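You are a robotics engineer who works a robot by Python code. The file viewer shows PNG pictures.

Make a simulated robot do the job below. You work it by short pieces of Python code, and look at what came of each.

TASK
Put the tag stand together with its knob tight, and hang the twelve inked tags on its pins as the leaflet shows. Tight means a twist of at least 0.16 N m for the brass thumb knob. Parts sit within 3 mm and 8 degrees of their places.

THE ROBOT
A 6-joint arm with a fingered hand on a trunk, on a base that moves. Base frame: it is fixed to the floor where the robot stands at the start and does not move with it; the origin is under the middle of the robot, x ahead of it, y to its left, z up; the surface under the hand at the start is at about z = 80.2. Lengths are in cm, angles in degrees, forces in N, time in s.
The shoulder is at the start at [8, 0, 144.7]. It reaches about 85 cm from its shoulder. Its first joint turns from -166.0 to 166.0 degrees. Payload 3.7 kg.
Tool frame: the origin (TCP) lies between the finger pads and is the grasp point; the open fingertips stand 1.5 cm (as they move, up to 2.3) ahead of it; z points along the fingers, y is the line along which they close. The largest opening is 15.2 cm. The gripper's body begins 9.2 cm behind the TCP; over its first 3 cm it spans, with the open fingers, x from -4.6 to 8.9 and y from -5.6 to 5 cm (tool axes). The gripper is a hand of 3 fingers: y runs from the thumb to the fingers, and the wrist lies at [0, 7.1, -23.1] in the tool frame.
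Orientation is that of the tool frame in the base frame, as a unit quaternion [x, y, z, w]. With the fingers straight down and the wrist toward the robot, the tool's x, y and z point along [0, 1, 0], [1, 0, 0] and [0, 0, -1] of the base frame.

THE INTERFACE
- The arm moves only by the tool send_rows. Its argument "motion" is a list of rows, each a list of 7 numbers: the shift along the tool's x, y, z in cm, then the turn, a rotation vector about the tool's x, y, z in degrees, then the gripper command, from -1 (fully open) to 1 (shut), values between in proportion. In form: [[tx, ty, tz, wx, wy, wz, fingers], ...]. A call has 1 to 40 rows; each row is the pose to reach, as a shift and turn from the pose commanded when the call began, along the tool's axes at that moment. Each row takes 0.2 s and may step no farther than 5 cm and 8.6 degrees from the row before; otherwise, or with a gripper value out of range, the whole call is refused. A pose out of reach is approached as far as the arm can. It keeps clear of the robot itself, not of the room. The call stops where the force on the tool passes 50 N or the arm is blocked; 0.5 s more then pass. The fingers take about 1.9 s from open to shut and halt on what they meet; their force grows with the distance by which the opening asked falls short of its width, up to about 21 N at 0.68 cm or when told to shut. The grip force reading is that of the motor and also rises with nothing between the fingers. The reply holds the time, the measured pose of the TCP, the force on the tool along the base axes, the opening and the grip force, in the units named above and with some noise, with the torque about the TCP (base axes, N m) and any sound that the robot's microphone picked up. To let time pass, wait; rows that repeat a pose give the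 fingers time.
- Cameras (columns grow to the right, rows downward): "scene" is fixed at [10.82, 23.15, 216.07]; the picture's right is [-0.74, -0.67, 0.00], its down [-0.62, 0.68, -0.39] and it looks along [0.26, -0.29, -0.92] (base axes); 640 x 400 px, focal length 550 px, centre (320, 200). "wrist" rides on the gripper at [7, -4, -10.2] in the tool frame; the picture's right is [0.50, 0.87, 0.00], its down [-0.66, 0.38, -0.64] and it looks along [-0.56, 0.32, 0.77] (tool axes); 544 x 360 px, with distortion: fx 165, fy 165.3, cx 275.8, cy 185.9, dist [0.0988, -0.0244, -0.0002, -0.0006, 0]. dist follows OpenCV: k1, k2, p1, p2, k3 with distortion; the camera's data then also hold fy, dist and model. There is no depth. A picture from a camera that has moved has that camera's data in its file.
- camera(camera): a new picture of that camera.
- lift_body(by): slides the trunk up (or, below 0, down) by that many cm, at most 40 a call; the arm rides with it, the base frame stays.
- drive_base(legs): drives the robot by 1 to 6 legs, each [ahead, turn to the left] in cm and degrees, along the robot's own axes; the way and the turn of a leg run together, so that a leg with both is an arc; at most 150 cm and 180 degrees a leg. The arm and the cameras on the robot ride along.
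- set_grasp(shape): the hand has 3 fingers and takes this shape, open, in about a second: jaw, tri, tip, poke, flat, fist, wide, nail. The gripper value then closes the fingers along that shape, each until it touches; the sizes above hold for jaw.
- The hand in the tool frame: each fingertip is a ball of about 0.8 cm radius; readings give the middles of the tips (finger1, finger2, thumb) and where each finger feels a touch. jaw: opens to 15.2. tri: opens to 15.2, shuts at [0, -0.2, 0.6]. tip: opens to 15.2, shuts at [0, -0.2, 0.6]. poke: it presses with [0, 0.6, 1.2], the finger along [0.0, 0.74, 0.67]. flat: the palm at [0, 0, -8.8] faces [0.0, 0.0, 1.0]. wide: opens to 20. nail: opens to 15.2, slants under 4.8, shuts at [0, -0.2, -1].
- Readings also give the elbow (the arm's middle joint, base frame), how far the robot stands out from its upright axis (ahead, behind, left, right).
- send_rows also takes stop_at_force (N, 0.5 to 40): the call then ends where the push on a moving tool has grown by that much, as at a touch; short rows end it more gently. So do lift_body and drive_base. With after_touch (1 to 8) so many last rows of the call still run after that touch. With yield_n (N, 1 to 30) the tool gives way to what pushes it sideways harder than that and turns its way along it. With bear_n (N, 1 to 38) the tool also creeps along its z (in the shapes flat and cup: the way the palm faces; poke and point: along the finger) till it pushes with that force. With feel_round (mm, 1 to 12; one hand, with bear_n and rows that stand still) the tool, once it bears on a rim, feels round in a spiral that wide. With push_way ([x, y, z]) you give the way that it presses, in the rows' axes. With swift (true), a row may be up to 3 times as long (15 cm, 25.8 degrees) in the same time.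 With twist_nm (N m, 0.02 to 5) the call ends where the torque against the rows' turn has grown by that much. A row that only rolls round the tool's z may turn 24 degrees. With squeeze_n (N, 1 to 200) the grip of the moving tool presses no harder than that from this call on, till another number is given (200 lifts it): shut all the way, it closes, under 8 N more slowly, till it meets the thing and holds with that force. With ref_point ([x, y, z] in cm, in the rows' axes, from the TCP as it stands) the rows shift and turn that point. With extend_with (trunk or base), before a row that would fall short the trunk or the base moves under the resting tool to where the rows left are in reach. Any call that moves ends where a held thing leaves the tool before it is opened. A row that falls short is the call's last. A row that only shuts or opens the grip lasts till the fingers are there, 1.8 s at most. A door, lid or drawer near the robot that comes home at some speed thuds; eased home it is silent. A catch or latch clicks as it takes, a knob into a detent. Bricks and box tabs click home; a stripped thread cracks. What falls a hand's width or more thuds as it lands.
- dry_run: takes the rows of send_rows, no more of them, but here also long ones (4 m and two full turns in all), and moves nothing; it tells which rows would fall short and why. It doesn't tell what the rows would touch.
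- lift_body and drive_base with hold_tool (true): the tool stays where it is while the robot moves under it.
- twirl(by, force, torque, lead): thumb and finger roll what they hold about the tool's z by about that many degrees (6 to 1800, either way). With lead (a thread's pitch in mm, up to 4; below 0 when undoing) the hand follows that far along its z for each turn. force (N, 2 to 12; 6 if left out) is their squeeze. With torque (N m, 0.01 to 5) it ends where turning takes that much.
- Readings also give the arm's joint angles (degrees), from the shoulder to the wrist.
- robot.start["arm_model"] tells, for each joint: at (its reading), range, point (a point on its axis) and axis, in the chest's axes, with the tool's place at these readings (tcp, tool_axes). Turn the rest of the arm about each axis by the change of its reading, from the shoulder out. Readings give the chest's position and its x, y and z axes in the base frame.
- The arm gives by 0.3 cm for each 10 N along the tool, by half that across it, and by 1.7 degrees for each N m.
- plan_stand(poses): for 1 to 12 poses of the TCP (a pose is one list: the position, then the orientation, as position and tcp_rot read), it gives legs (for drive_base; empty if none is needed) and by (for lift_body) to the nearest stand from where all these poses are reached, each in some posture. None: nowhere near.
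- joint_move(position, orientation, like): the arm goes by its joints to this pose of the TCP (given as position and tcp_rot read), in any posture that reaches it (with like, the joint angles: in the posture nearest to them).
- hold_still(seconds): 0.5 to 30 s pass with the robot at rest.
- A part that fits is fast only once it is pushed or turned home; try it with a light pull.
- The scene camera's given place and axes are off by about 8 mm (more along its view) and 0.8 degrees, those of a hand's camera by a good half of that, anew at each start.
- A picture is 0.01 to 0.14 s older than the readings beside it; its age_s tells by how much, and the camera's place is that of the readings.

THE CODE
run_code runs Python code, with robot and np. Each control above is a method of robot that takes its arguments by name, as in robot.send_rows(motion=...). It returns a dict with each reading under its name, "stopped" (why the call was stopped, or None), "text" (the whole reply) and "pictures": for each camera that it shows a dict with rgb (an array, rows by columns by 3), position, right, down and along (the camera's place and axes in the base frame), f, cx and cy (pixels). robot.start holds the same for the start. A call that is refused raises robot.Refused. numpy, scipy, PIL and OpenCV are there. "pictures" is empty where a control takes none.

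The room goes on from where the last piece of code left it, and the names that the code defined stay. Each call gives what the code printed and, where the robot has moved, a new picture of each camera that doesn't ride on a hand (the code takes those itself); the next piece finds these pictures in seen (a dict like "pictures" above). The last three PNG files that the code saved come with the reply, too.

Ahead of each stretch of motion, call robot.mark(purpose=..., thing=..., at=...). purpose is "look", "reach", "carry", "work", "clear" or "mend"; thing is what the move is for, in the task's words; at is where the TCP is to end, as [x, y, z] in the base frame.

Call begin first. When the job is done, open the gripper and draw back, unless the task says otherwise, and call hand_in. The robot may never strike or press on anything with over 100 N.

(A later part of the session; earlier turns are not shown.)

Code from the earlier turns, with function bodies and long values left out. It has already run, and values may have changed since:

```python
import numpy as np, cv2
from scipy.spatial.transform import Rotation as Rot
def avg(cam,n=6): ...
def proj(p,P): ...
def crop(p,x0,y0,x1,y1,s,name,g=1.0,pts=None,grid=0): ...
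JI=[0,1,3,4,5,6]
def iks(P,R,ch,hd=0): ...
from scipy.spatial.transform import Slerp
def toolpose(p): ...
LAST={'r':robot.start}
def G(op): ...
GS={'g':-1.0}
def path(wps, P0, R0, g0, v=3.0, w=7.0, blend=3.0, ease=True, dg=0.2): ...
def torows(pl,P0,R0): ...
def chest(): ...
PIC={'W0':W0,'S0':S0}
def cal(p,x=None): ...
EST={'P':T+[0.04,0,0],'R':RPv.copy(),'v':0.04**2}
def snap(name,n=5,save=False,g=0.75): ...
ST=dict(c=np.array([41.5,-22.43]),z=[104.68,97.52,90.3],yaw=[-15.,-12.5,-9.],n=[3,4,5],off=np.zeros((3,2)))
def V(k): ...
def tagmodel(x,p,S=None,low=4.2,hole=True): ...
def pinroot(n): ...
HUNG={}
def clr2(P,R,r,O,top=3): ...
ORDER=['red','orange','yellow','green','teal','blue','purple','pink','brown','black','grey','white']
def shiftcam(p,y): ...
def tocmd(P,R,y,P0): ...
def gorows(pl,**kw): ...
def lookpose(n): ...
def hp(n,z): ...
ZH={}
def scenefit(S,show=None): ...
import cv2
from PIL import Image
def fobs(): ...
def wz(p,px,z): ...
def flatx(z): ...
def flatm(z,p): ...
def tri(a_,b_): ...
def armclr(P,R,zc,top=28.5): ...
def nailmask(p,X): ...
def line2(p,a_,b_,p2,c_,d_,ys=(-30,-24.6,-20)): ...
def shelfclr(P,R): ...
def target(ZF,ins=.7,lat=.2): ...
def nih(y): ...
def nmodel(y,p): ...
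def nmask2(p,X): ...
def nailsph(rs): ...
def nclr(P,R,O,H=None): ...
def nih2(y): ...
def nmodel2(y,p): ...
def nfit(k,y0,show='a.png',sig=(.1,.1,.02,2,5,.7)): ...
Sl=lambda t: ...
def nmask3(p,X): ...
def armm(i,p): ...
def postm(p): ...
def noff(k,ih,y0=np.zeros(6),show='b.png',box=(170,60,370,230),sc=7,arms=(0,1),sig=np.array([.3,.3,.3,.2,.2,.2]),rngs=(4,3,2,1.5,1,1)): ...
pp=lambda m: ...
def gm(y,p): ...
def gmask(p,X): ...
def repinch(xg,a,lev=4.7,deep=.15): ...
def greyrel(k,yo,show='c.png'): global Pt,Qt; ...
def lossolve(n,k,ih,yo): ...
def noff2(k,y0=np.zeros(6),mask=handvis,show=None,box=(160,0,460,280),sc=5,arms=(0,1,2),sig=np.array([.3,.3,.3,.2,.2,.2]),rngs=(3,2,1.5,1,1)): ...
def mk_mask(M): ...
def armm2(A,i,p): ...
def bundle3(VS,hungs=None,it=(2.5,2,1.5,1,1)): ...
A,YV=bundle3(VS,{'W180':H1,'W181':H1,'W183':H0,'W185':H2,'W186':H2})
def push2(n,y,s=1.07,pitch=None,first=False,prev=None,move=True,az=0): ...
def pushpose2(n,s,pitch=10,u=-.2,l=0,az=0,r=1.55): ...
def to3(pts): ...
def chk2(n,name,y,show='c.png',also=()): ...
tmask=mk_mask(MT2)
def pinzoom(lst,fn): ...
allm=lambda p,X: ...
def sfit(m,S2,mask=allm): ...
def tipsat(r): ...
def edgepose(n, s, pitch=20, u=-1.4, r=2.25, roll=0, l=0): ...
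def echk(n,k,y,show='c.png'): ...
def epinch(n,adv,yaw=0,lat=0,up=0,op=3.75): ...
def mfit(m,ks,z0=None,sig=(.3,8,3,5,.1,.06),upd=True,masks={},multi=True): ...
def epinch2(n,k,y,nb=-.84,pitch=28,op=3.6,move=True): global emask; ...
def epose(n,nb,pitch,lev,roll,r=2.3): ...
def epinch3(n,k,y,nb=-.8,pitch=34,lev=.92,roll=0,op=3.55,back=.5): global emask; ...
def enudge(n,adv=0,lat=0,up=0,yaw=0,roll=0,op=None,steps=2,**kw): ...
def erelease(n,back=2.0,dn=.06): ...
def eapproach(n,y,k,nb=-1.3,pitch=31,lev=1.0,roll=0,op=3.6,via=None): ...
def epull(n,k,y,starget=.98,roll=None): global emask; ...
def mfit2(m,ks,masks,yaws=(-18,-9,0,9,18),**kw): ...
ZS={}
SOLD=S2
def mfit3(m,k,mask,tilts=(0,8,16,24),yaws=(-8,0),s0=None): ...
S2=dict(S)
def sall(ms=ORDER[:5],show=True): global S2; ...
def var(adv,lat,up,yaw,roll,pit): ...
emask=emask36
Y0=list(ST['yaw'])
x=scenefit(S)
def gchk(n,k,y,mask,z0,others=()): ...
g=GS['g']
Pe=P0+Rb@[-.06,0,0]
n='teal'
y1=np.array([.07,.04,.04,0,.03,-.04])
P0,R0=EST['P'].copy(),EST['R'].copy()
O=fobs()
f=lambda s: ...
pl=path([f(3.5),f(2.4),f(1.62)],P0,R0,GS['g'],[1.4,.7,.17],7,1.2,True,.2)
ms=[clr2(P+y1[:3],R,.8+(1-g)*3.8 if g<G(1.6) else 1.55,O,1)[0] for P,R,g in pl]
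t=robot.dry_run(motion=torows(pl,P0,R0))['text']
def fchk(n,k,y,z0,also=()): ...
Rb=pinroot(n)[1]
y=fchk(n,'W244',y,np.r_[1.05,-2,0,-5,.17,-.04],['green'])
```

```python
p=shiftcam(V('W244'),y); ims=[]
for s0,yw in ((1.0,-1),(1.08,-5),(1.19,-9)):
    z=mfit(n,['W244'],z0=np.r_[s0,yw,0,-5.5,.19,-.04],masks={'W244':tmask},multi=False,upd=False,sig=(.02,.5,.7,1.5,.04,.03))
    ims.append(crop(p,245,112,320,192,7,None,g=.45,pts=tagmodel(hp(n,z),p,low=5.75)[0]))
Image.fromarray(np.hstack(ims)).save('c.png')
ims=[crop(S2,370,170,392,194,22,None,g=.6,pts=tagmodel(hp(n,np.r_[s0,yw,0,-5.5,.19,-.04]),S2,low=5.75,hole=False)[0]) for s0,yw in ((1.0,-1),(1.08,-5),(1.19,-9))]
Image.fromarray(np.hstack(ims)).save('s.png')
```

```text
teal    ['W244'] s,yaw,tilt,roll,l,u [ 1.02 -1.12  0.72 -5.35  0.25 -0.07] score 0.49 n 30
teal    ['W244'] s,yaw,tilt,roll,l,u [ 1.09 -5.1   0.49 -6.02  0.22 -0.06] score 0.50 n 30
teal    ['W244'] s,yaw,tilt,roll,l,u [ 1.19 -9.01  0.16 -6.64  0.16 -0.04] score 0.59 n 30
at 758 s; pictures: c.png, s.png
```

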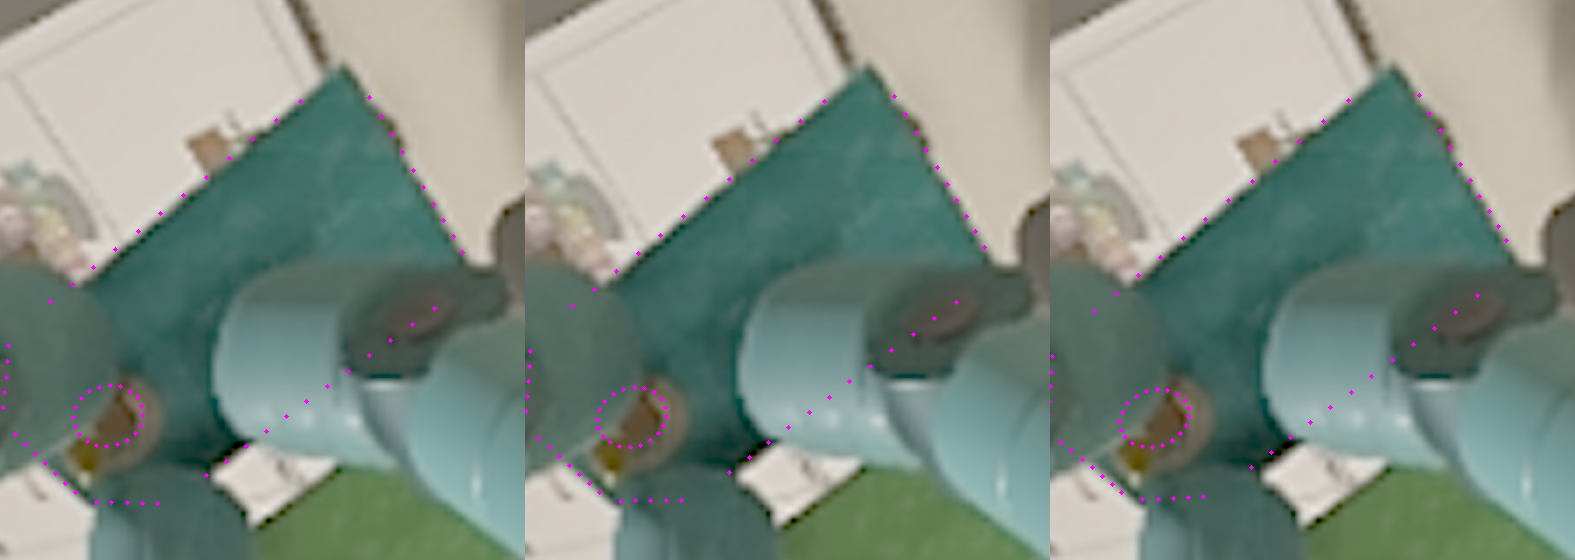

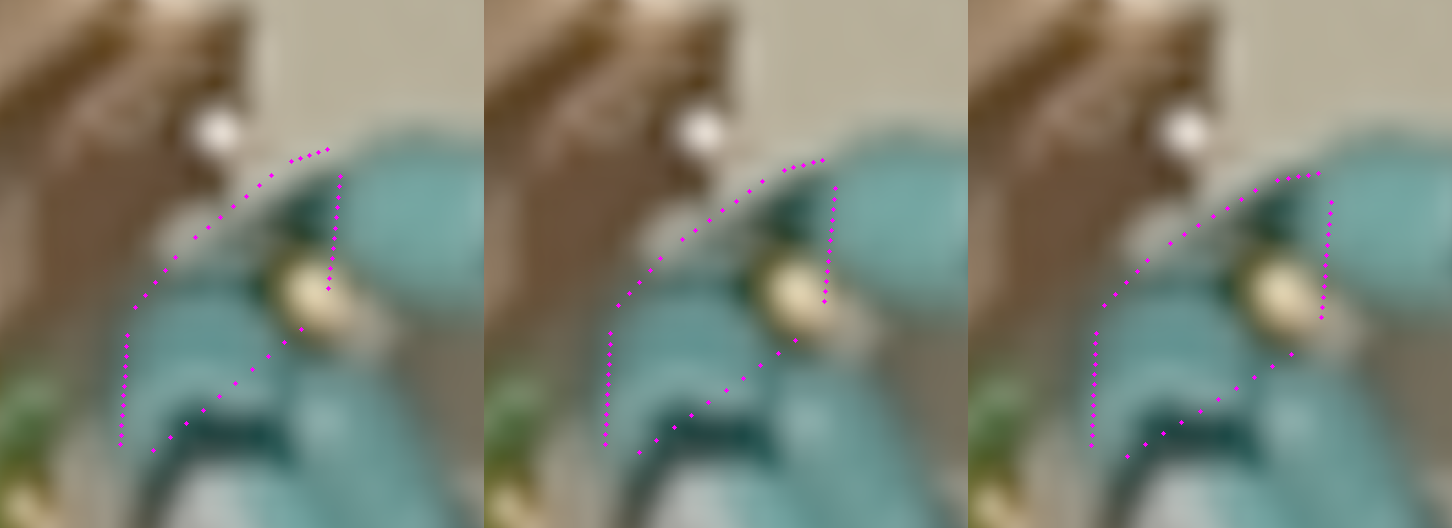

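```python
robot.mark(purpose='mend',thing='teal tag',at=[float(t) for t in EST['P']+Rb[:,0]*.18])
enudge(n,adv=.18,steps=2); y=fchk(n,'W245',y,np.r_[1.05,-3,0,-5.5,.17,-.04],['green']); sall(show=False)
ims=[crop(S2,370,170,392,194,22,None,g=.6,pts=tagmodel(hp(n,np.r_[s0,yw,0,-5.5,.19,-.04]),S2,low=5.75,hole=False)[0]) for s0,yw in ((.9,0),(1.03,-2),(1.12,-6))]
Image.fromarray(np.hstack(ims)).save('s.png')
```

```text
stopped None | P [ 36.33 -30.64  88.88] inn [-0.03  0.01 -0.05] [ 0.04  0.06 -0.01] F [0.5, -0.3, -0.5] M [0.01, -0.02, -0.01] op 1.48 gf 0.0 q [119, 29, 96, 54, -40, -164] chest [-3.68, 14.21, 107.05]
   fingertips: [[1.31, 0.78, 0.58], [-1.37, 0.71, 0.61], [0.03, -1.62, 0.62]]
W245 true-EST [ 0.05  0.11  0.04 -0.16  0.08 -0.12] n 141 med 0.33 sd [0.03 0.02 0.02]
 tips s,l,u [[1.73, 0.17, -2.47], [1.13, 1.45, -0.19], [1.13, -1.27, -0.24]]
teal    ['W245'] s,yaw,tilt,roll,l,u [ 1.04 -7.7  -0.07 -6.74  0.16 -0.01] score 0.61 n 30
green   ['W245'] s,yaw,tilt,roll,l,u [ 1.26  2.68  0.28 -5.44  0.19  0.01] score 0.79 n 25
red fit [ 1.099  1.807 -0.01   4.626 -0.165 -0.049] n [50] med 0.09 inl 0.82
orange fit [ 0.803  4.693  0.258  3.443 -0.129 -0.05 ] n [49] med 0.09 inl 0.94
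yellow fit [ 0.988  9.182  0.692 -5.469  0.188 -0.05 ] n [50] med 0.08 inl 0.96
green fit [ 1.026  2.95   0.529 -5.29   0.203 -0.051] n [47] med 0.06 inl 0.98
teal fit [ 0.79  -3.379 -0.23  -6.231  0.254 -0.053] n [50] med 0.29 inl 0.64
at 759 s; pictures: scene, c.png, s.png
```

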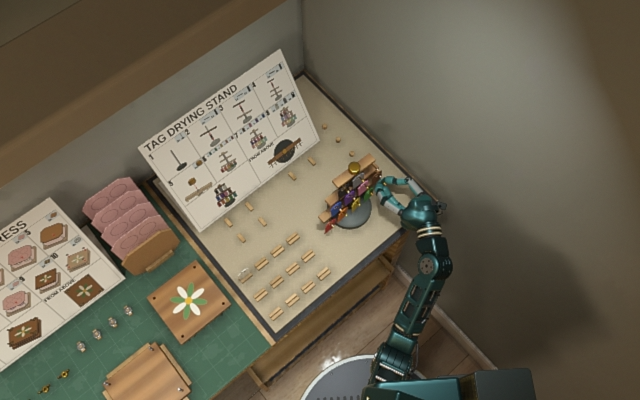

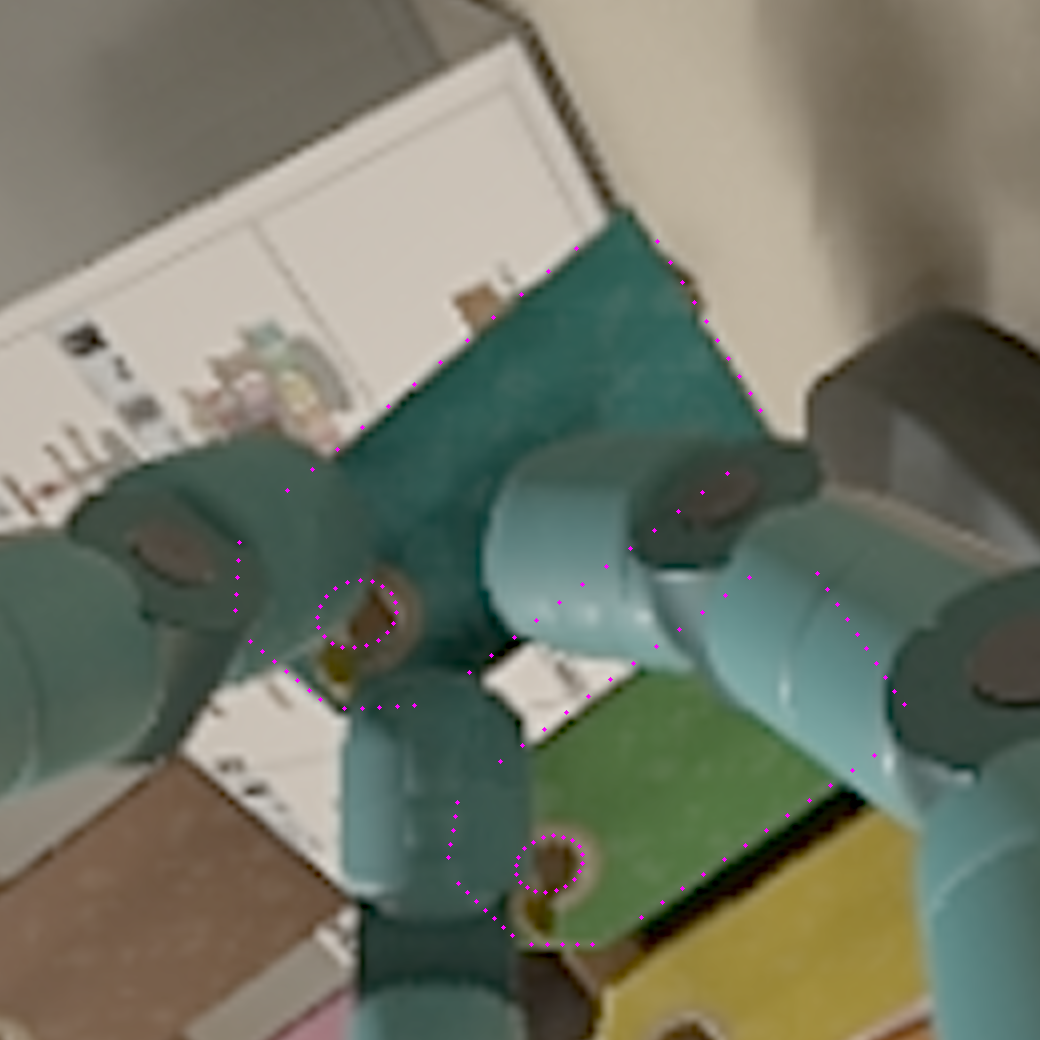

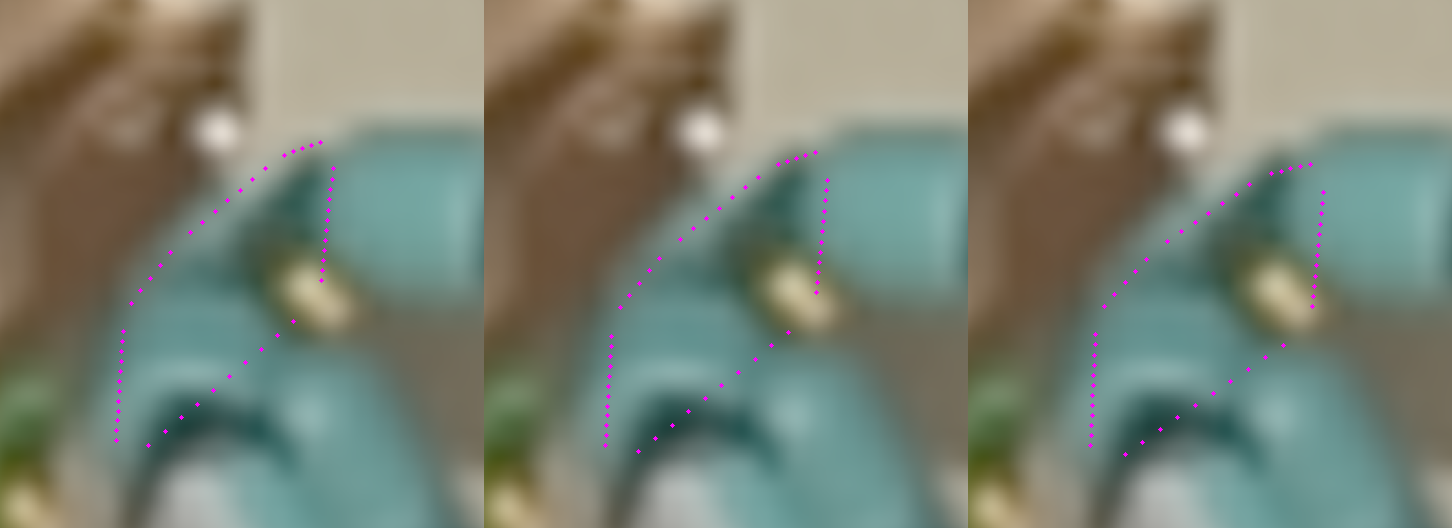

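```python
ZH['teal']=np.array([.92,-2,0,-5.8,.2,-.04]); HUNG['teal']=hp('teal',ZH['teal'])
for k in PIC:
    try:
        if int(''.join(ch for ch in k if ch.isdigit()))<70: continue
        P,R=toolpose(V(k)['raw']); print(k,np.round(P,0).astype(int).tolist(),'%.1f'%np.hypot(*PIC[k]['tips'][2][:2]),end=' | ')
    except Exception as e: print(k,'x',end=' | ')
```

```text
W70 [41, -22, 107] 2.5 | W71 [41, -22, 107] 2.5 | W72 [42, -22, 107] 2.6 | W73 [41, -23, 107] 2.5 | W74 [42, -22, 106] 2.5 | W75 [41, -22, 106] 2.5 | W76 [41, -23, 106] 1.8 | W77 [42, -22, 107] 2.6 | W78 [41, -22, 106] 2.0 | W79 [41, -22, 106] 2.0 | W80 [41, -22, 106] 2.0 | W81 [41, -22, 106] 2.0 | W82 [40, -21, 110] 3.1 | W83 [40, -21, 110] 3.1 | W84 [40, -21, 110] 3.1 | W85 [41, 10, 90] 2.9 | W86 [41, 11, 87] 2.9 | W87 [41, 11, 87] 1.9 | W88 [41, 11, 87] 1.9 | W89 [42, 11, 87] 3.0 | W90 [42, 11, 87] 2.7 | W91 [42, 11, 87] 2.7 | W92 [42, 11, 87] 2.3 | W93 [42, 10, 89] 2.2 | W94 [43, 9, 89] 1.4 | W95 [42, 9, 87] 0.9 | W96 [42, 9, 88] 0.9 | W97 [36, -14, 91] 0.9 | W98 [40, -15, 91] 0.9 | W99 [39, -15, 92] 1.3 | W100 [35, 5, 89] 1.5 | W101 [36, 4, 87] 0.9 | W102 [36, -19, 90] 0.9 | W103 [39, -19, 90] 0.9 | W104 [47, -2, 89] 1.5 | W105 [47, -2, 87] 0.8 | W106 [47, -2, 88] 0.8 | W107 [35, -22, 92] 0.8 | W108 [38, -22, 91] 0.8 | W109 [48, 3, 89] 1.6 | W110 [48, 3, 87] 0.9 | W111 [34, -27, 91] 0.9 | W112 [38, -28, 91] 0.9 | W112b [38, -28, 91] 0.9 | W113 [38, -27, 91] 0.9 | W114 [41, -1, 89] 1.5 | W115 [41, -2, 87] 0.9 | W116 [41, -2, 87] 0.8 | W117 [34, -31, 91] 0.8 | W118 [36, -32, 91] 0.8 | W119 [37, -32, 91] 0.8 | W120 [34, -30, 90] 1.5 | W121 [36, -31, 90] 1.5 | W122 [37, -26, 90] 1.5 | W123 [37, -22, 90] 1.5 | W124 [38, -18, 90] 1.5 | W125 [39, -13, 90] 1.5 | W126 [39, -13, 90] 1.5 | W127 [42, 4, 89] 1.5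 | W128 [42, 4, 87] 1.0 | W129 [36, -16, 98] 0.9 | W130 [38, -16, 98] 0.9 | W131 [39, -17, 98] 0.9 | W132 [40, -6, 89] 1.4 | W133 [40, -7, 87] 0.9 | W134 [36, -20, 99] 0.9 | W135 [38, -20, 98] 0.9 | W136 [39, -20, 99] 0.9 | W137 [36, 10, 89] 1.5 | W138 [36, 10, 87] 1.0 | W139 [36, 9, 87] 1.0 | W140 [36, 9, 87] 1.4 | W141 [36, 9, 87] 1.0 | W142 [36, 9, 87] 0.7 | W143 [35, -24, 98] 0.7 | W144 [36, -25, 98] 0.7 | W145 [38, -25, 98] 0.7 | W146 [34, -6, 89] 1.6 | W147a [34, -6, 87] 1.3 | W147 [34, -6, 87] 0.9 | W148 [34, -29, 98] 0.9 | W149 [36, -29, 98] 0.9 | W150 [37, -29, 98] 0.9 | W151 [34, -29, 99] 1.4 | W152 [35, 0, 89] 1.6 | W153a [35, -1, 87] 1.3 | W153 [35, -1, 87] 0.8 | W154 [36, -18, 106] 0.8 | W155 [38, -18, 105] 0.8 | W156 [39, -19, 106] 0.8 | W157 [36, -17, 107] 1.4 | W158 [46, -7, 89] 1.5 | W159a [47, -8, 87] 1.4 | W159 [46, -8, 87] 0.8 | W160 [35, -22, 105] 0.8 | W161 [37, -22, 106] 0.8 | W162 [38, -22, 106] 0.9 | W163 [38, -22, 106] 0.9 | W164 [35, -21, 107] 1.3 | W165 [35, -21, 107] 1.3 | W166 [15, -22, 81] 4.6 | W167 [15, -22, 45] 3.1 | W168 [18, -23, 9] 3.1 | W169 [19, -23, 4] 3.1 | W170 [21, -24, 1] 3.1 | W171 [21, -24, 1] 3.1 | W172 [21, -23, 0] 3.1 | W173 [21, -23, 0] 3.1 | W174 [21, -23, 0] 2.8 | W175 [21, -23, 0] 2.8 | W176 [21, -23, 0] 2.5 | W177 [20, -23, 2] 2.5 | W178 [16, -24, 62] 2.5 | W179 [17, -24, 71] 2.5 | W180 [35, -21, 100] 2.5 | W181 [38, -22, 99] 2.5 | W182 [39, -22, 99] 2.5 | W183 [38, -22, 99] 2.5 | W184 [38, -22, 99] 3.1 | W185 [38, -22, 99] 3.1 | W186 [39, -22, 99] 3.1 | W187 [39, -22, 99] 2.7 | W188 [39, -22, 99] 2.7 | W189 [34, -18, 102] 8.4 | W190 [38, -22, 103] 1.6 | W191 [38, -21, 103] 1.7 | W192 [39, -17, 103] 1.7 | W193 [39, -15, 96] 1.7 | W194 [38, -20, 96] 1.7 | W195 [37, -24, 96] 1.7 | W196 [36, -28, 96] 1.7 | W197 [36, -31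, 89] 1.7 | W198 [37, -26, 89] 1.7 | W199 [38, -22, 89] 1.7 | W200 [37, -22, 89] 2.5 | W201 [38, -22, 89] 2.2 | W202 [38, -22, 89] 2.5 | W203 [38, -22, 88] 2.2 | W204 [38, -22, 88] 2.2 | W205 [36, -22, 88] 2.8 | W206 [36, -31, 88] 2.8 | W207 [37, -31, 88] 2.0 | W208 [37, -31, 89] 2.1 | W209 [37, -31, 89] 2.1 | W210 [37, -31, 89] 2.7 | W211 [37, -31, 89] 2.7 | W212 [37, -31, 89] 2.1 | W213 [36, -30, 88] 2.1 | W214 [34, -30, 88] 2.6 | W215 [37, -26, 89] 2.6 | W216 [37, -26, 89] 2.6 | W217 [37, -26, 89] 2.1 | W218 [37, -26, 89] 2.1 | W219 [35, -26, 89] 2.6 | W220 [35, -26, 89] 2.6 | W221 [37, -22, 89] 1.6 | W222 [38, -22, 89] 1.6 | W223 [38, -18, 89] 1.6 | W224 [38, -18, 89] 1.6 | W225 [37, -22, 89] 2.3 | W226 [38, -22, 89] 2.3 | W227 [38, -22, 89] 2.1 | W228 [38, -22, 89] 2.1 | W229 [35, -21, 89] 2.6 | W230 [36, -30, 89] 2.6 | W231 [37, -31, 89] 2.6 | W232 [37, -30, 89] 2.0 | W233 [37, -30, 89] 2.4 | W234 [37, -30, 89] 2.1 | W235 [36, -30, 89] 2.1 | W236 [33, -30, 89] 2.4 | W237 [37, -26, 89] 2.4 | W238 [37, -26, 89] 2.4 | W239 [37, -27, 89] 2.7 | W240 [37, -26, 88] 2.0 | W241 [37, -26, 88] 2.0 | W242 [34, -26, 89] 2.4 | W243 [36, -31, 89] 1.6 | W244 [36, -31, 89] 1.6 | W245 [36, -31, 89] 1.6 |
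at 759 s; pictures: none, as the robot has not moved
```

```python
Ynow=list(ST['yaw']); ZHs={m:ZH[m].copy() for m in ZH}; HUs=dict(HUNG); YVs=dict(YV)
ST['yaw'][1]=Y0[1]; ST['yaw'][2]=Y0[2]
ims=[]
for k in ['W126','W129','W134','W143','W148','W151','W157','W164','W180','W189','W194','W196']:
    p=V(k); pts=np.array([pinroot(m)[0]-pinroot(m)[1][:,0]*1+[0,0,-2] for m in ORDER[:5]]); q=proj(p,pts); c_=q[2:].mean(0)
    o=crop(p,c_[0]-55,c_[1]-45,c_[0]+55,c_[1]+45,4,None,g=.6,pts=[pinroot(m)[0]-pinroot(m)[1][:,0]*s for m in ORDER[:5] for s in (0,1,2.5)]); o=cv2.resize(o,(440,360)); cv2.putText(o,k,(4,16),0,.6,(0,255,255),1); ims.append(o)
Image.fromarray(np.vstack([np.hstack(ims[i:i+4]) for i in range(0,12,4)])).save('c.png')
ST['yaw'][1]=Ynow[1]; ST['yaw'][2]=Ynow[2]
```

```text
at 759 s; pictures: c.png
```

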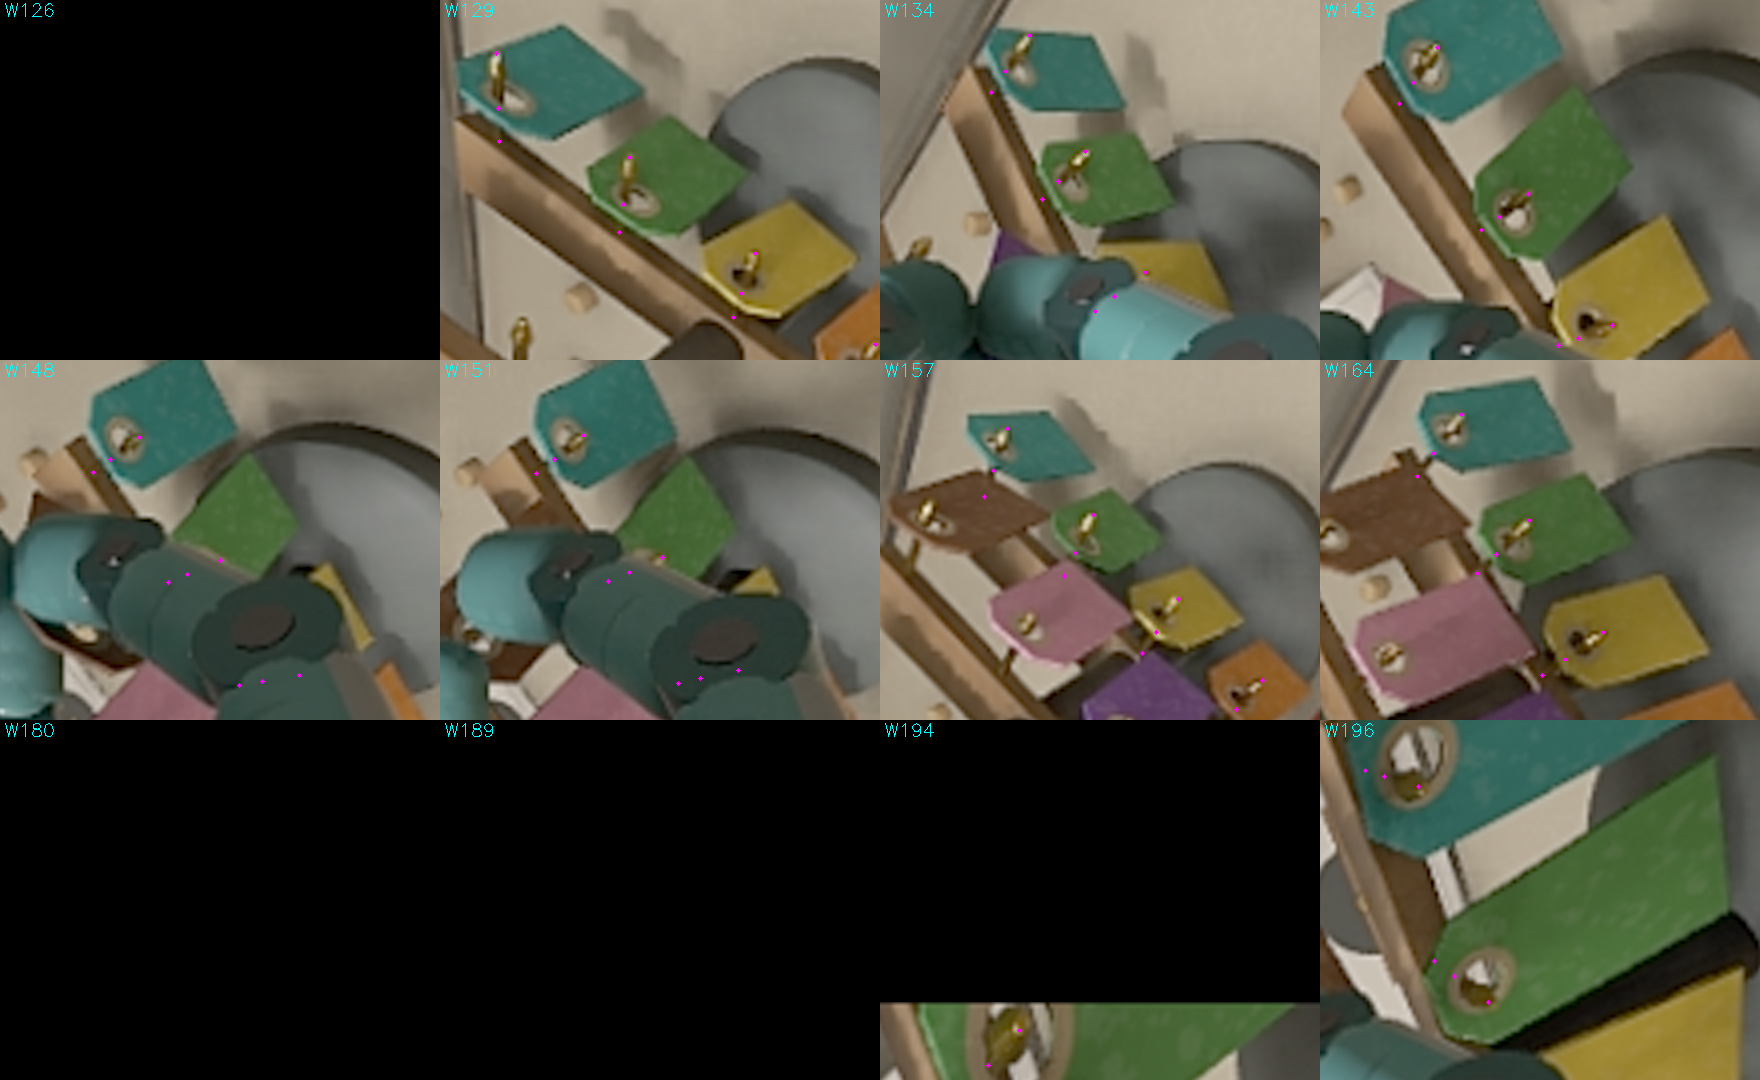

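```python
n='yellow'; ZH[n]=np.array([1.0,9,0,-5.4,.2,-.04]); ZH['green']=np.array([1.1,3,0,-5.4,.2,-.04])
for m in HUNG: HUNG[m]=hp(m,ZH[m])
y1=np.array([.07,.06,.03,0,.03,-.04]); P0,R0=EST['P'].copy(),EST['R'].copy(); O=fobs(); O.pop(n); O.pop('teal'); Rb=pinroot(n)[1]
f=lambda s:(*tocmd(*pushpose2(n,s,14,l=.12),y1,P0),G(1.55))
pl=path([(P0-Rb[:,0]*.35,R0,None),(P0-Rb[:,0]*2.2,R0,None),f(3.3),f(1.9),f(1.33)],P0,R0,GS['g'],[.4,1.0,2.2,.7,.2],7,1.2,True,.2)
ms=[clr2(P+y1[:3],R,1.55,O,1)[0] for P,R,g in pl]; t=robot.dry_run(motion=torows(pl,P0,R0))['text']; print(ms,t)
if min(ms)[0]>.1 and 'every row is in reach' in t:
    robot.mark(purpose='mend',thing='yellow tag',at=[float(t) for t in pl[-1][0]]); gorows(pl); y=fchk(n,'W246',y1,np.r_[1.0,3,0,-5.4,.2,-.04],['green','orange']); sall()
```

```text
[(0.27, 'pins/thumb'), (0.43, 'pins/thumb'), (0.93, 'pins/thumb'), (0.91, 'pins/thumb'), (1.01, 'pins/f2'), (0.91, 'pins/thumb'), (0.97, 'pins/f2'), (0.96, 'pins/thumb'), (0.5, 'pins/thumb'), (0.32, 'pins/thumb'), (0.29, 'pins/thumb'), (0.25, 'pins/thumb'), (0.23, 'pins/thumb')] every row is in reach
fingertips at the last pose, as now bent (base frame): [[37.5, -21.8, 87.3], [38.3, -20.5, 89.6], [37.9, -23.3, 89.6]]
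stopped None | P [ 37.22 -21.77  88.9 ] inn [-0.12  0.14 -0.02] [-0.04  0.06  0.02] F [0.0, 0.5, -0.2] M [-0.01, 0.0, -0.01] op 1.48 gf 0.1 q [113, 17, 116, 40, -43, -150] chest [-3.69, 14.22, 107.05]
   fingertips: [[1.31, 0.78, 0.58], [-1.37, 0.71, 0.61], [0.03, -1.62, 0.62]]
W246 true-EST [ 0.07  0.12  0.05 -0.26 -0.11 -0.13] n 150 med 0.42 sd [0.02 0.01 0.01]
 tips s,l,u [[2.01, 0.32, -2.44], [1.41, 1.6, -0.16], [1.41, -1.12, -0.21]]
yellow  ['W246'] s,yaw,tilt,roll,l,u [ 1.2  -1.3   0.15 -6.81  0.2  -0.04] score 0.56 n 28
green   ['W246'] s,yaw,tilt,roll,l,u [ 1.14 -0.29  0.02 -5.39  0.28 -0.06] score 0.60 n 71
orange  ['W246'] s,yaw,tilt,roll,l,u [ 0.67  8.95  0.09  4.23 -0.14 -0.02] score 0.61 n 12
red fit [ 1.092  2.425  0.105  4.661 -0.164 -0.049] n [50] med 0.08 inl 0.8
orange fit [ 0.808  4.886  0.143  3.52  -0.134 -0.049] n [48] med 0.1 inl 0.94
yellow fit [ 0.99   1.139 -0.101 -6.148  0.242 -0.05 ] n [50] med 0.42 inl 0.58
green fit [ 1.02   2.6    0.338 -5.451  0.194 -0.051] n [46] med 0.04 inl 0.91
teal fit [ 0.786  0.437  0.626 -5.429  0.22  -0.053] n [45] med 0.12 inl 0.93
at 762 s; pictures: scene, c.png, s.png
```

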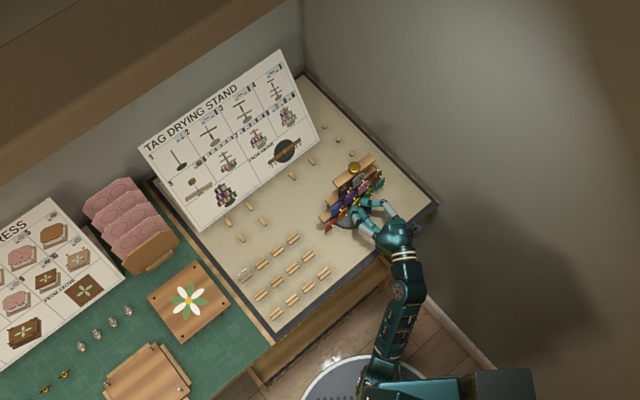

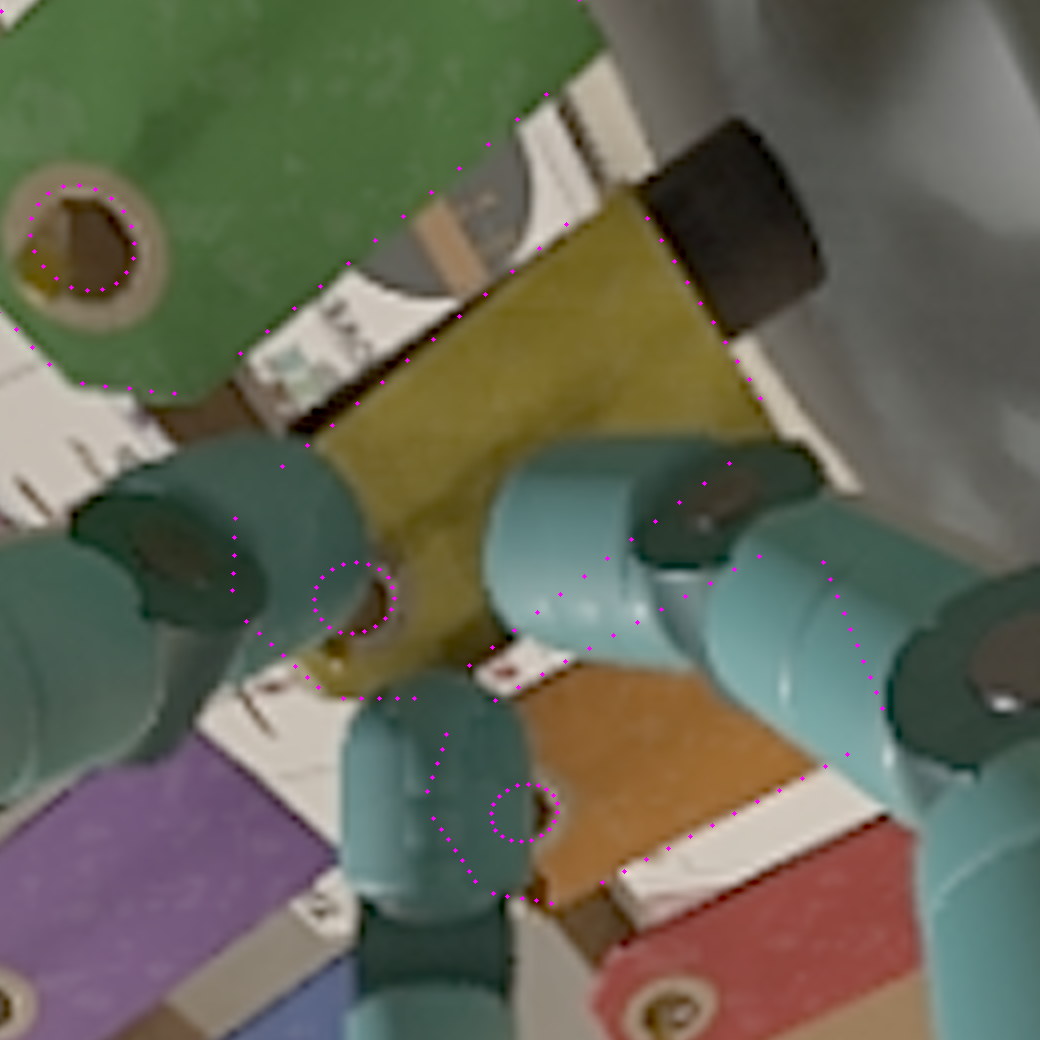

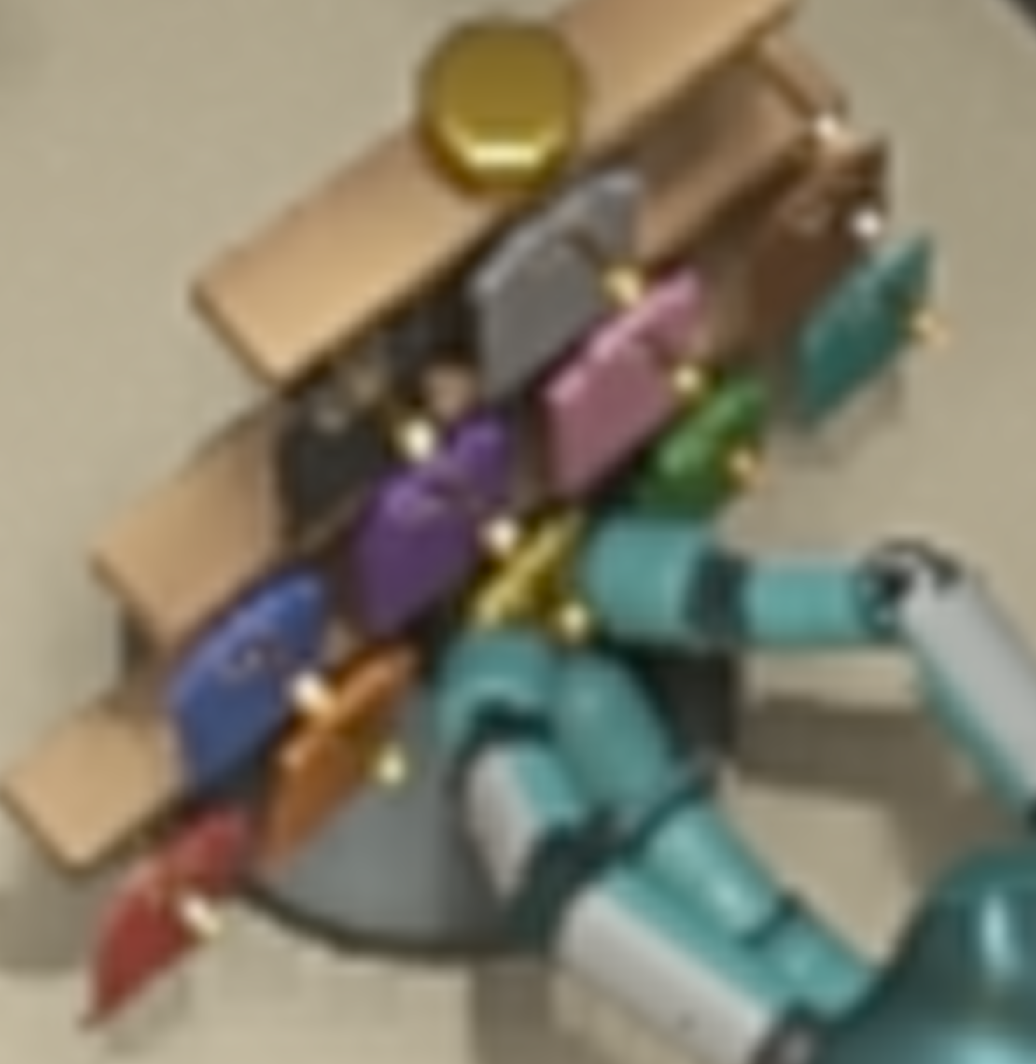

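```python
robot.mark(purpose='mend',thing='yellow tag',at=[float(t) for t in EST['P']+Rb[:,0]*.14])
enudge(n,adv=.14,lat=-.08,steps=2); y=fchk(n,'W247',y,np.r_[1.0,2,0,-5.4,.2,-.04],['green']); sall(show=False)
ims=[crop(S2,346,190,366,214,22,None,g=.6,pts=tagmodel(hp(n,np.r_[s0,yw,0,-5.5,.2,-.04]),S2,low=5.75,hole=False)[0]) for s0,yw in ((.95,0),(.95,5),(.98,9))]
Image.fromarray(np.hstack(ims)).save('s.png')
```

```text
stopped None | P [ 37.34 -21.89  88.9 ] inn [-0.   -0.06 -0.  ] [-0.04 -0.02  0.01] F [0.2, 0.8, 1.1] M [0.0, -0.02, -0.04] op 1.48 gf 0.0 q [113, 18, 116, 40, -43, -150] chest [-3.69, 14.21, 107.05]
   fingertips: [[1.31, 0.78, 0.58], [-1.37, 0.71, 0.61], [0.03, -1.62, 0.62]]
W247 true-EST [ 0.09  0.02  0.03 -0.29 -0.25 -0.15] n 158 med 0.41 sd [0.02 0.01 0.01]
 tips s,l,u [[1.84, 0.12, -2.46], [1.24, 1.4, -0.18], [1.24, -1.32, -0.23]]
yellow  ['W247'] s,yaw,tilt,roll,l,u [ 1.21 -2.84  0.01 -7.12  0.18 -0.04] score 0.60 n 31
green   ['W247'] s,yaw,tilt,roll,l,u [ 1.07 -2.54  0.22 -6.37  0.29 -0.07] score 0.63 n 71
red fit [ 0.962  2.153  0.356  4.718 -0.16  -0.049] n [50] med 0.08 inl 0.88
orange fit [ 0.67   3.731  0.596  3.384 -0.139 -0.049] n [49] med 0.1 inl 0.96
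yellow fit [ 1.312  6.489 -0.032 -6.049  0.285 -0.055] n [43] med 0.28 inl 0.7
green fit [ 0.938  0.349  0.418 -5.739  0.178 -0.048] n [44] med 0.15 inl 0.7
teal fit [ 0.806  2.185  0.261 -5.592  0.227 -0.054] n [46] med 0.16 inl 0.89
at 763 s; pictures: scene, c.png, s.png
```

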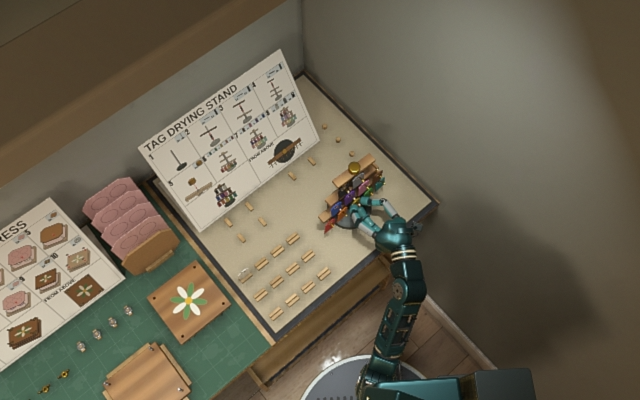

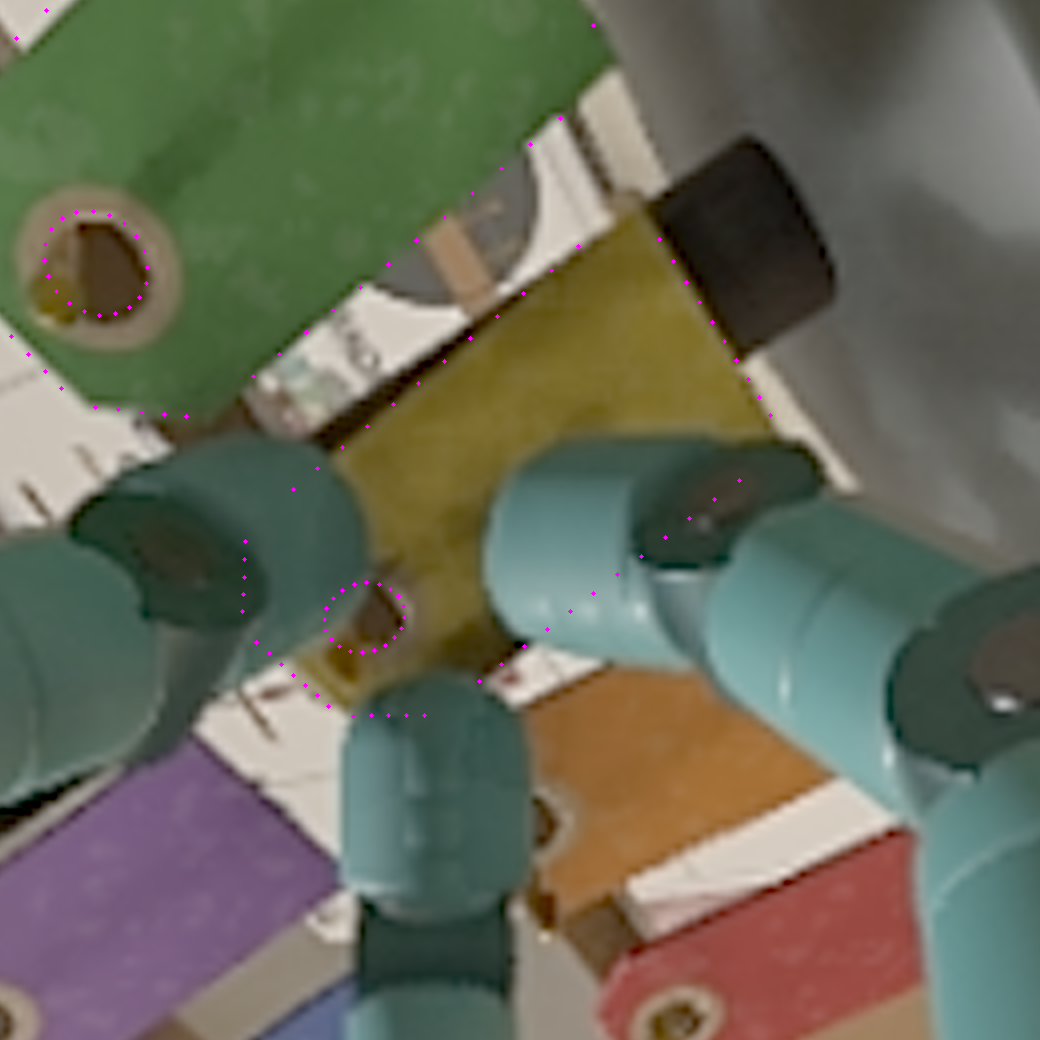

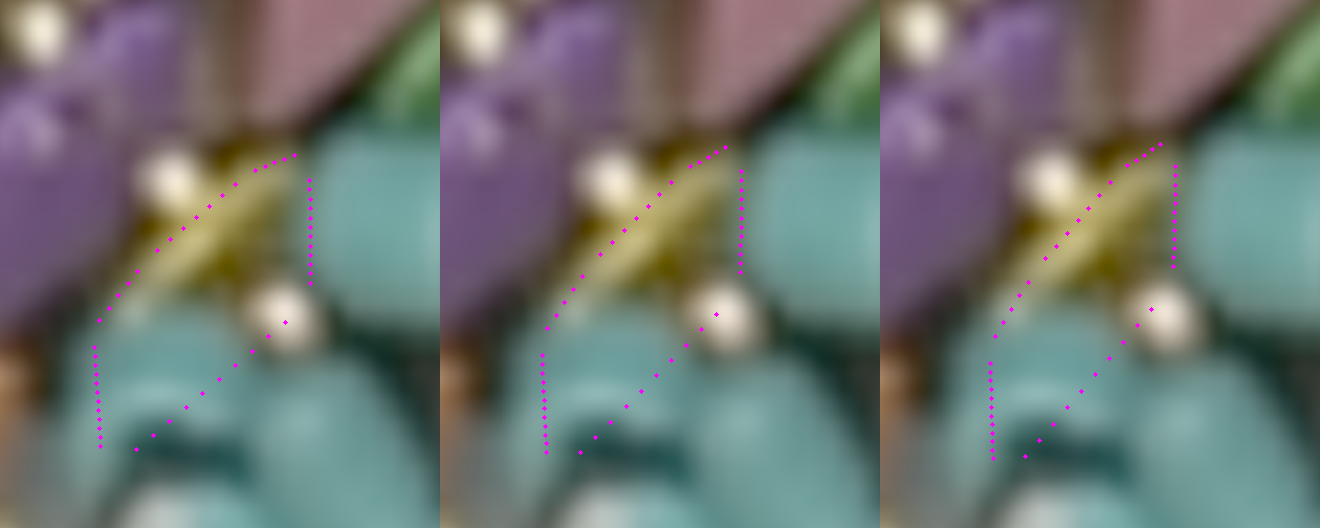

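```python
Sp=S2; S=cal(avg('scene',16)); xx=scenefit(S); print(x)
Image.fromarray(np.hstack([crop(s_,312,150,395,240,10,None,g=.75) for s_ in (SOLD,S)])).save('s.png')
A,YY=bundle3({'W246':tmask}); A,YY=bundle3({'W247':tmask}); A,YY=bundle3({'W221':tmask,'W222':tmask})
```

```text
fit [ 0.024 -0.101  1.707  1.659 -0.416] n [289] med 0.35 inl 0.63
yaws [-9.15 -7.5  -8.08]
[ 0.00501666 -0.09675017  1.13799564  1.36628886 -0.03918263]
[[ 41.37 -22.4  104.73  -8.63]
 [ 41.45 -22.44  97.45  -7.69]
 [ 41.39 -22.46  90.25  -7.35]] sd yaw [0.35 0.39 0.35]
W246 [ 0.04  0.07  0.05 -0.06  0.1   0.01] 138 0.24
[[ 41.37 -22.38 104.74  -8.11]
 [ 41.45 -22.43  97.47  -8.29]
 [ 41.38 -22.49  90.23  -7.45]] sd yaw [0.35 0.42 0.29]
W247 [ 0.09  0.02  0.03  0.    0.1  -0.01] 142 0.2
[[ 41.36 -22.36 104.75  -8.82]
 [ 41.47 -22.44  97.44  -9.57]
 [ 41.33 -22.5   90.24  -8.43]] sd yaw [0.29 0.23 0.22]
W221 [0.14 0.06 0.08 0.   0.04 0.  ] 136 0.24
W222 [ 0.15  0.06  0.   -0.    0.12  0.02] 134 0.26
at 763 s; pictures: s.png
```

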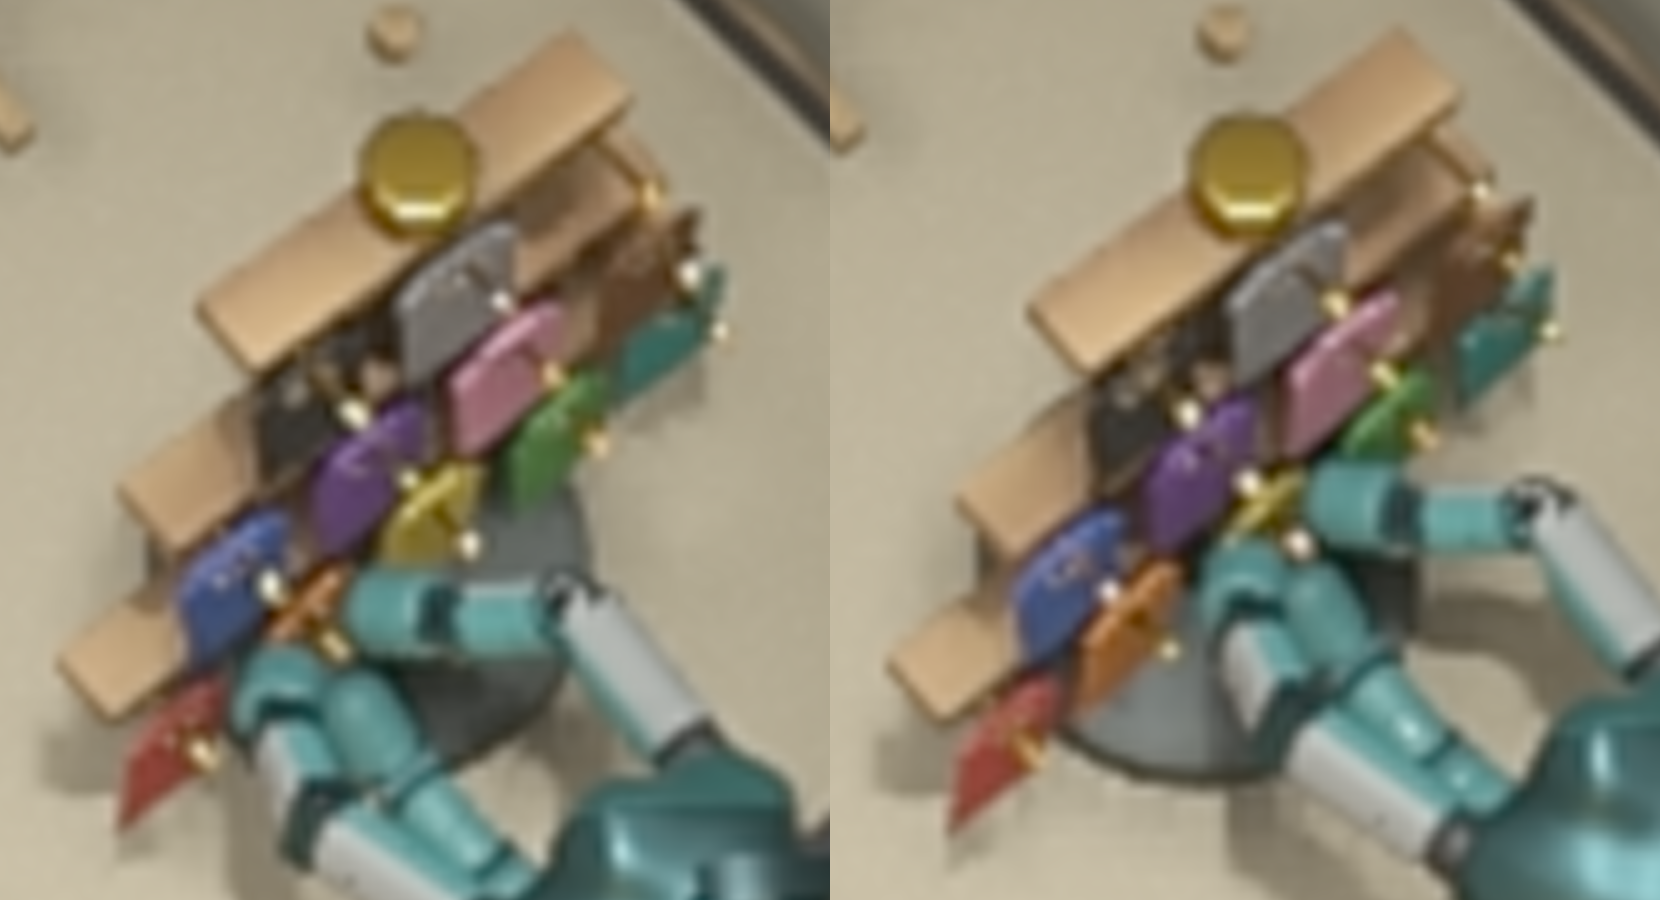

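```python
ST['yaw'][2]=-7.9; ST['yaw'][1]=-8.4; ST['yaw'][0]=-9.3
ZH['yellow']=np.array([.97,2,0,-5.6,.2,-.04]); ZH['green']=np.array([1.0,2,0,-5.6,.2,-.04]); ZH['teal']=np.array([.83,1,0,-5.6,.2,-.04])
for m in HUNG: HUNG[m]=hp(m,ZH[m])
n='white'; c,h=chest(); Pl,Rp=lookpose(n); P0,R0=EST['P'].copy(),EST['R'].copy(); Rb=pinroot('yellow')[1]; sl_=Slerp([0,1],Rot.from_matrix([R0,Rp])); print(np.degrees(Rot.from_matrix(Rp@R0.T).magnitude()))
for M in ([36,-12,93],[38,-6,94],[41,-2,94]):
  for fr in (.4,.55,.7):
    R=sl_(fr).as_matrix(); print(M,fr,[[np.round(q[JI]).astype(int).tolist() for q in iks(M,R,np.r_[c[:2],zc],h) if q[5]<0] for zc in (107,120,136)])
```

```text
78.35645843219395
[36, -12, 93] 0.4 [[[93, 33, 143, -7, -104, -136]], [[93, 9, 136, -8, -73, -132]], [[93, -5, 112, -12, -36, -124]]]
[36, -12, 93] 0.55 [[[87, 41, 138, -20, -115, -144]], [[87, 17, 134, -19, -89, -134]], [[87, 1, 114, -23, -54, -121]]]
[36, -12, 93] 0.7 [[], [[82, 25, 128, -29, -100, -138]], [[82, 7, 112, -30, -70, -122]]]
[38, -6, 94] 0.4 [[], [[80, 7, 142, -20, -79, -126]], [[80, -9, 118, -30, -43, -107]]]
[38, -6, 94] 0.55 [[], [[75, 16, 139, -29, -95, -131]], [[75, -2, 119, -34, -62, -111]]]
[38, -6, 94] 0.7 [[], [[71, 25, 132, -39, -106, -137]], [[71, 6, 116, -38, -78, -115]]]
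[41, -2, 94] 0.4 [[], [[68, 8, 141, -31, -81, -120]], [[68, -7, 117, -42, -49, -95]]]
[41, -2, 94] 0.55 [[], [[65, 18, 137, -38, -96, -127]], [[65, 0, 117, -42, -67, -103]]]
[41, -2, 94] 0.7 [[], [[62, 26, 129, -45, -107, -133]], [[62, 8, 113, -44, -82, -109]]]
at 763 s; pictures: none, as the robot has not moved
```

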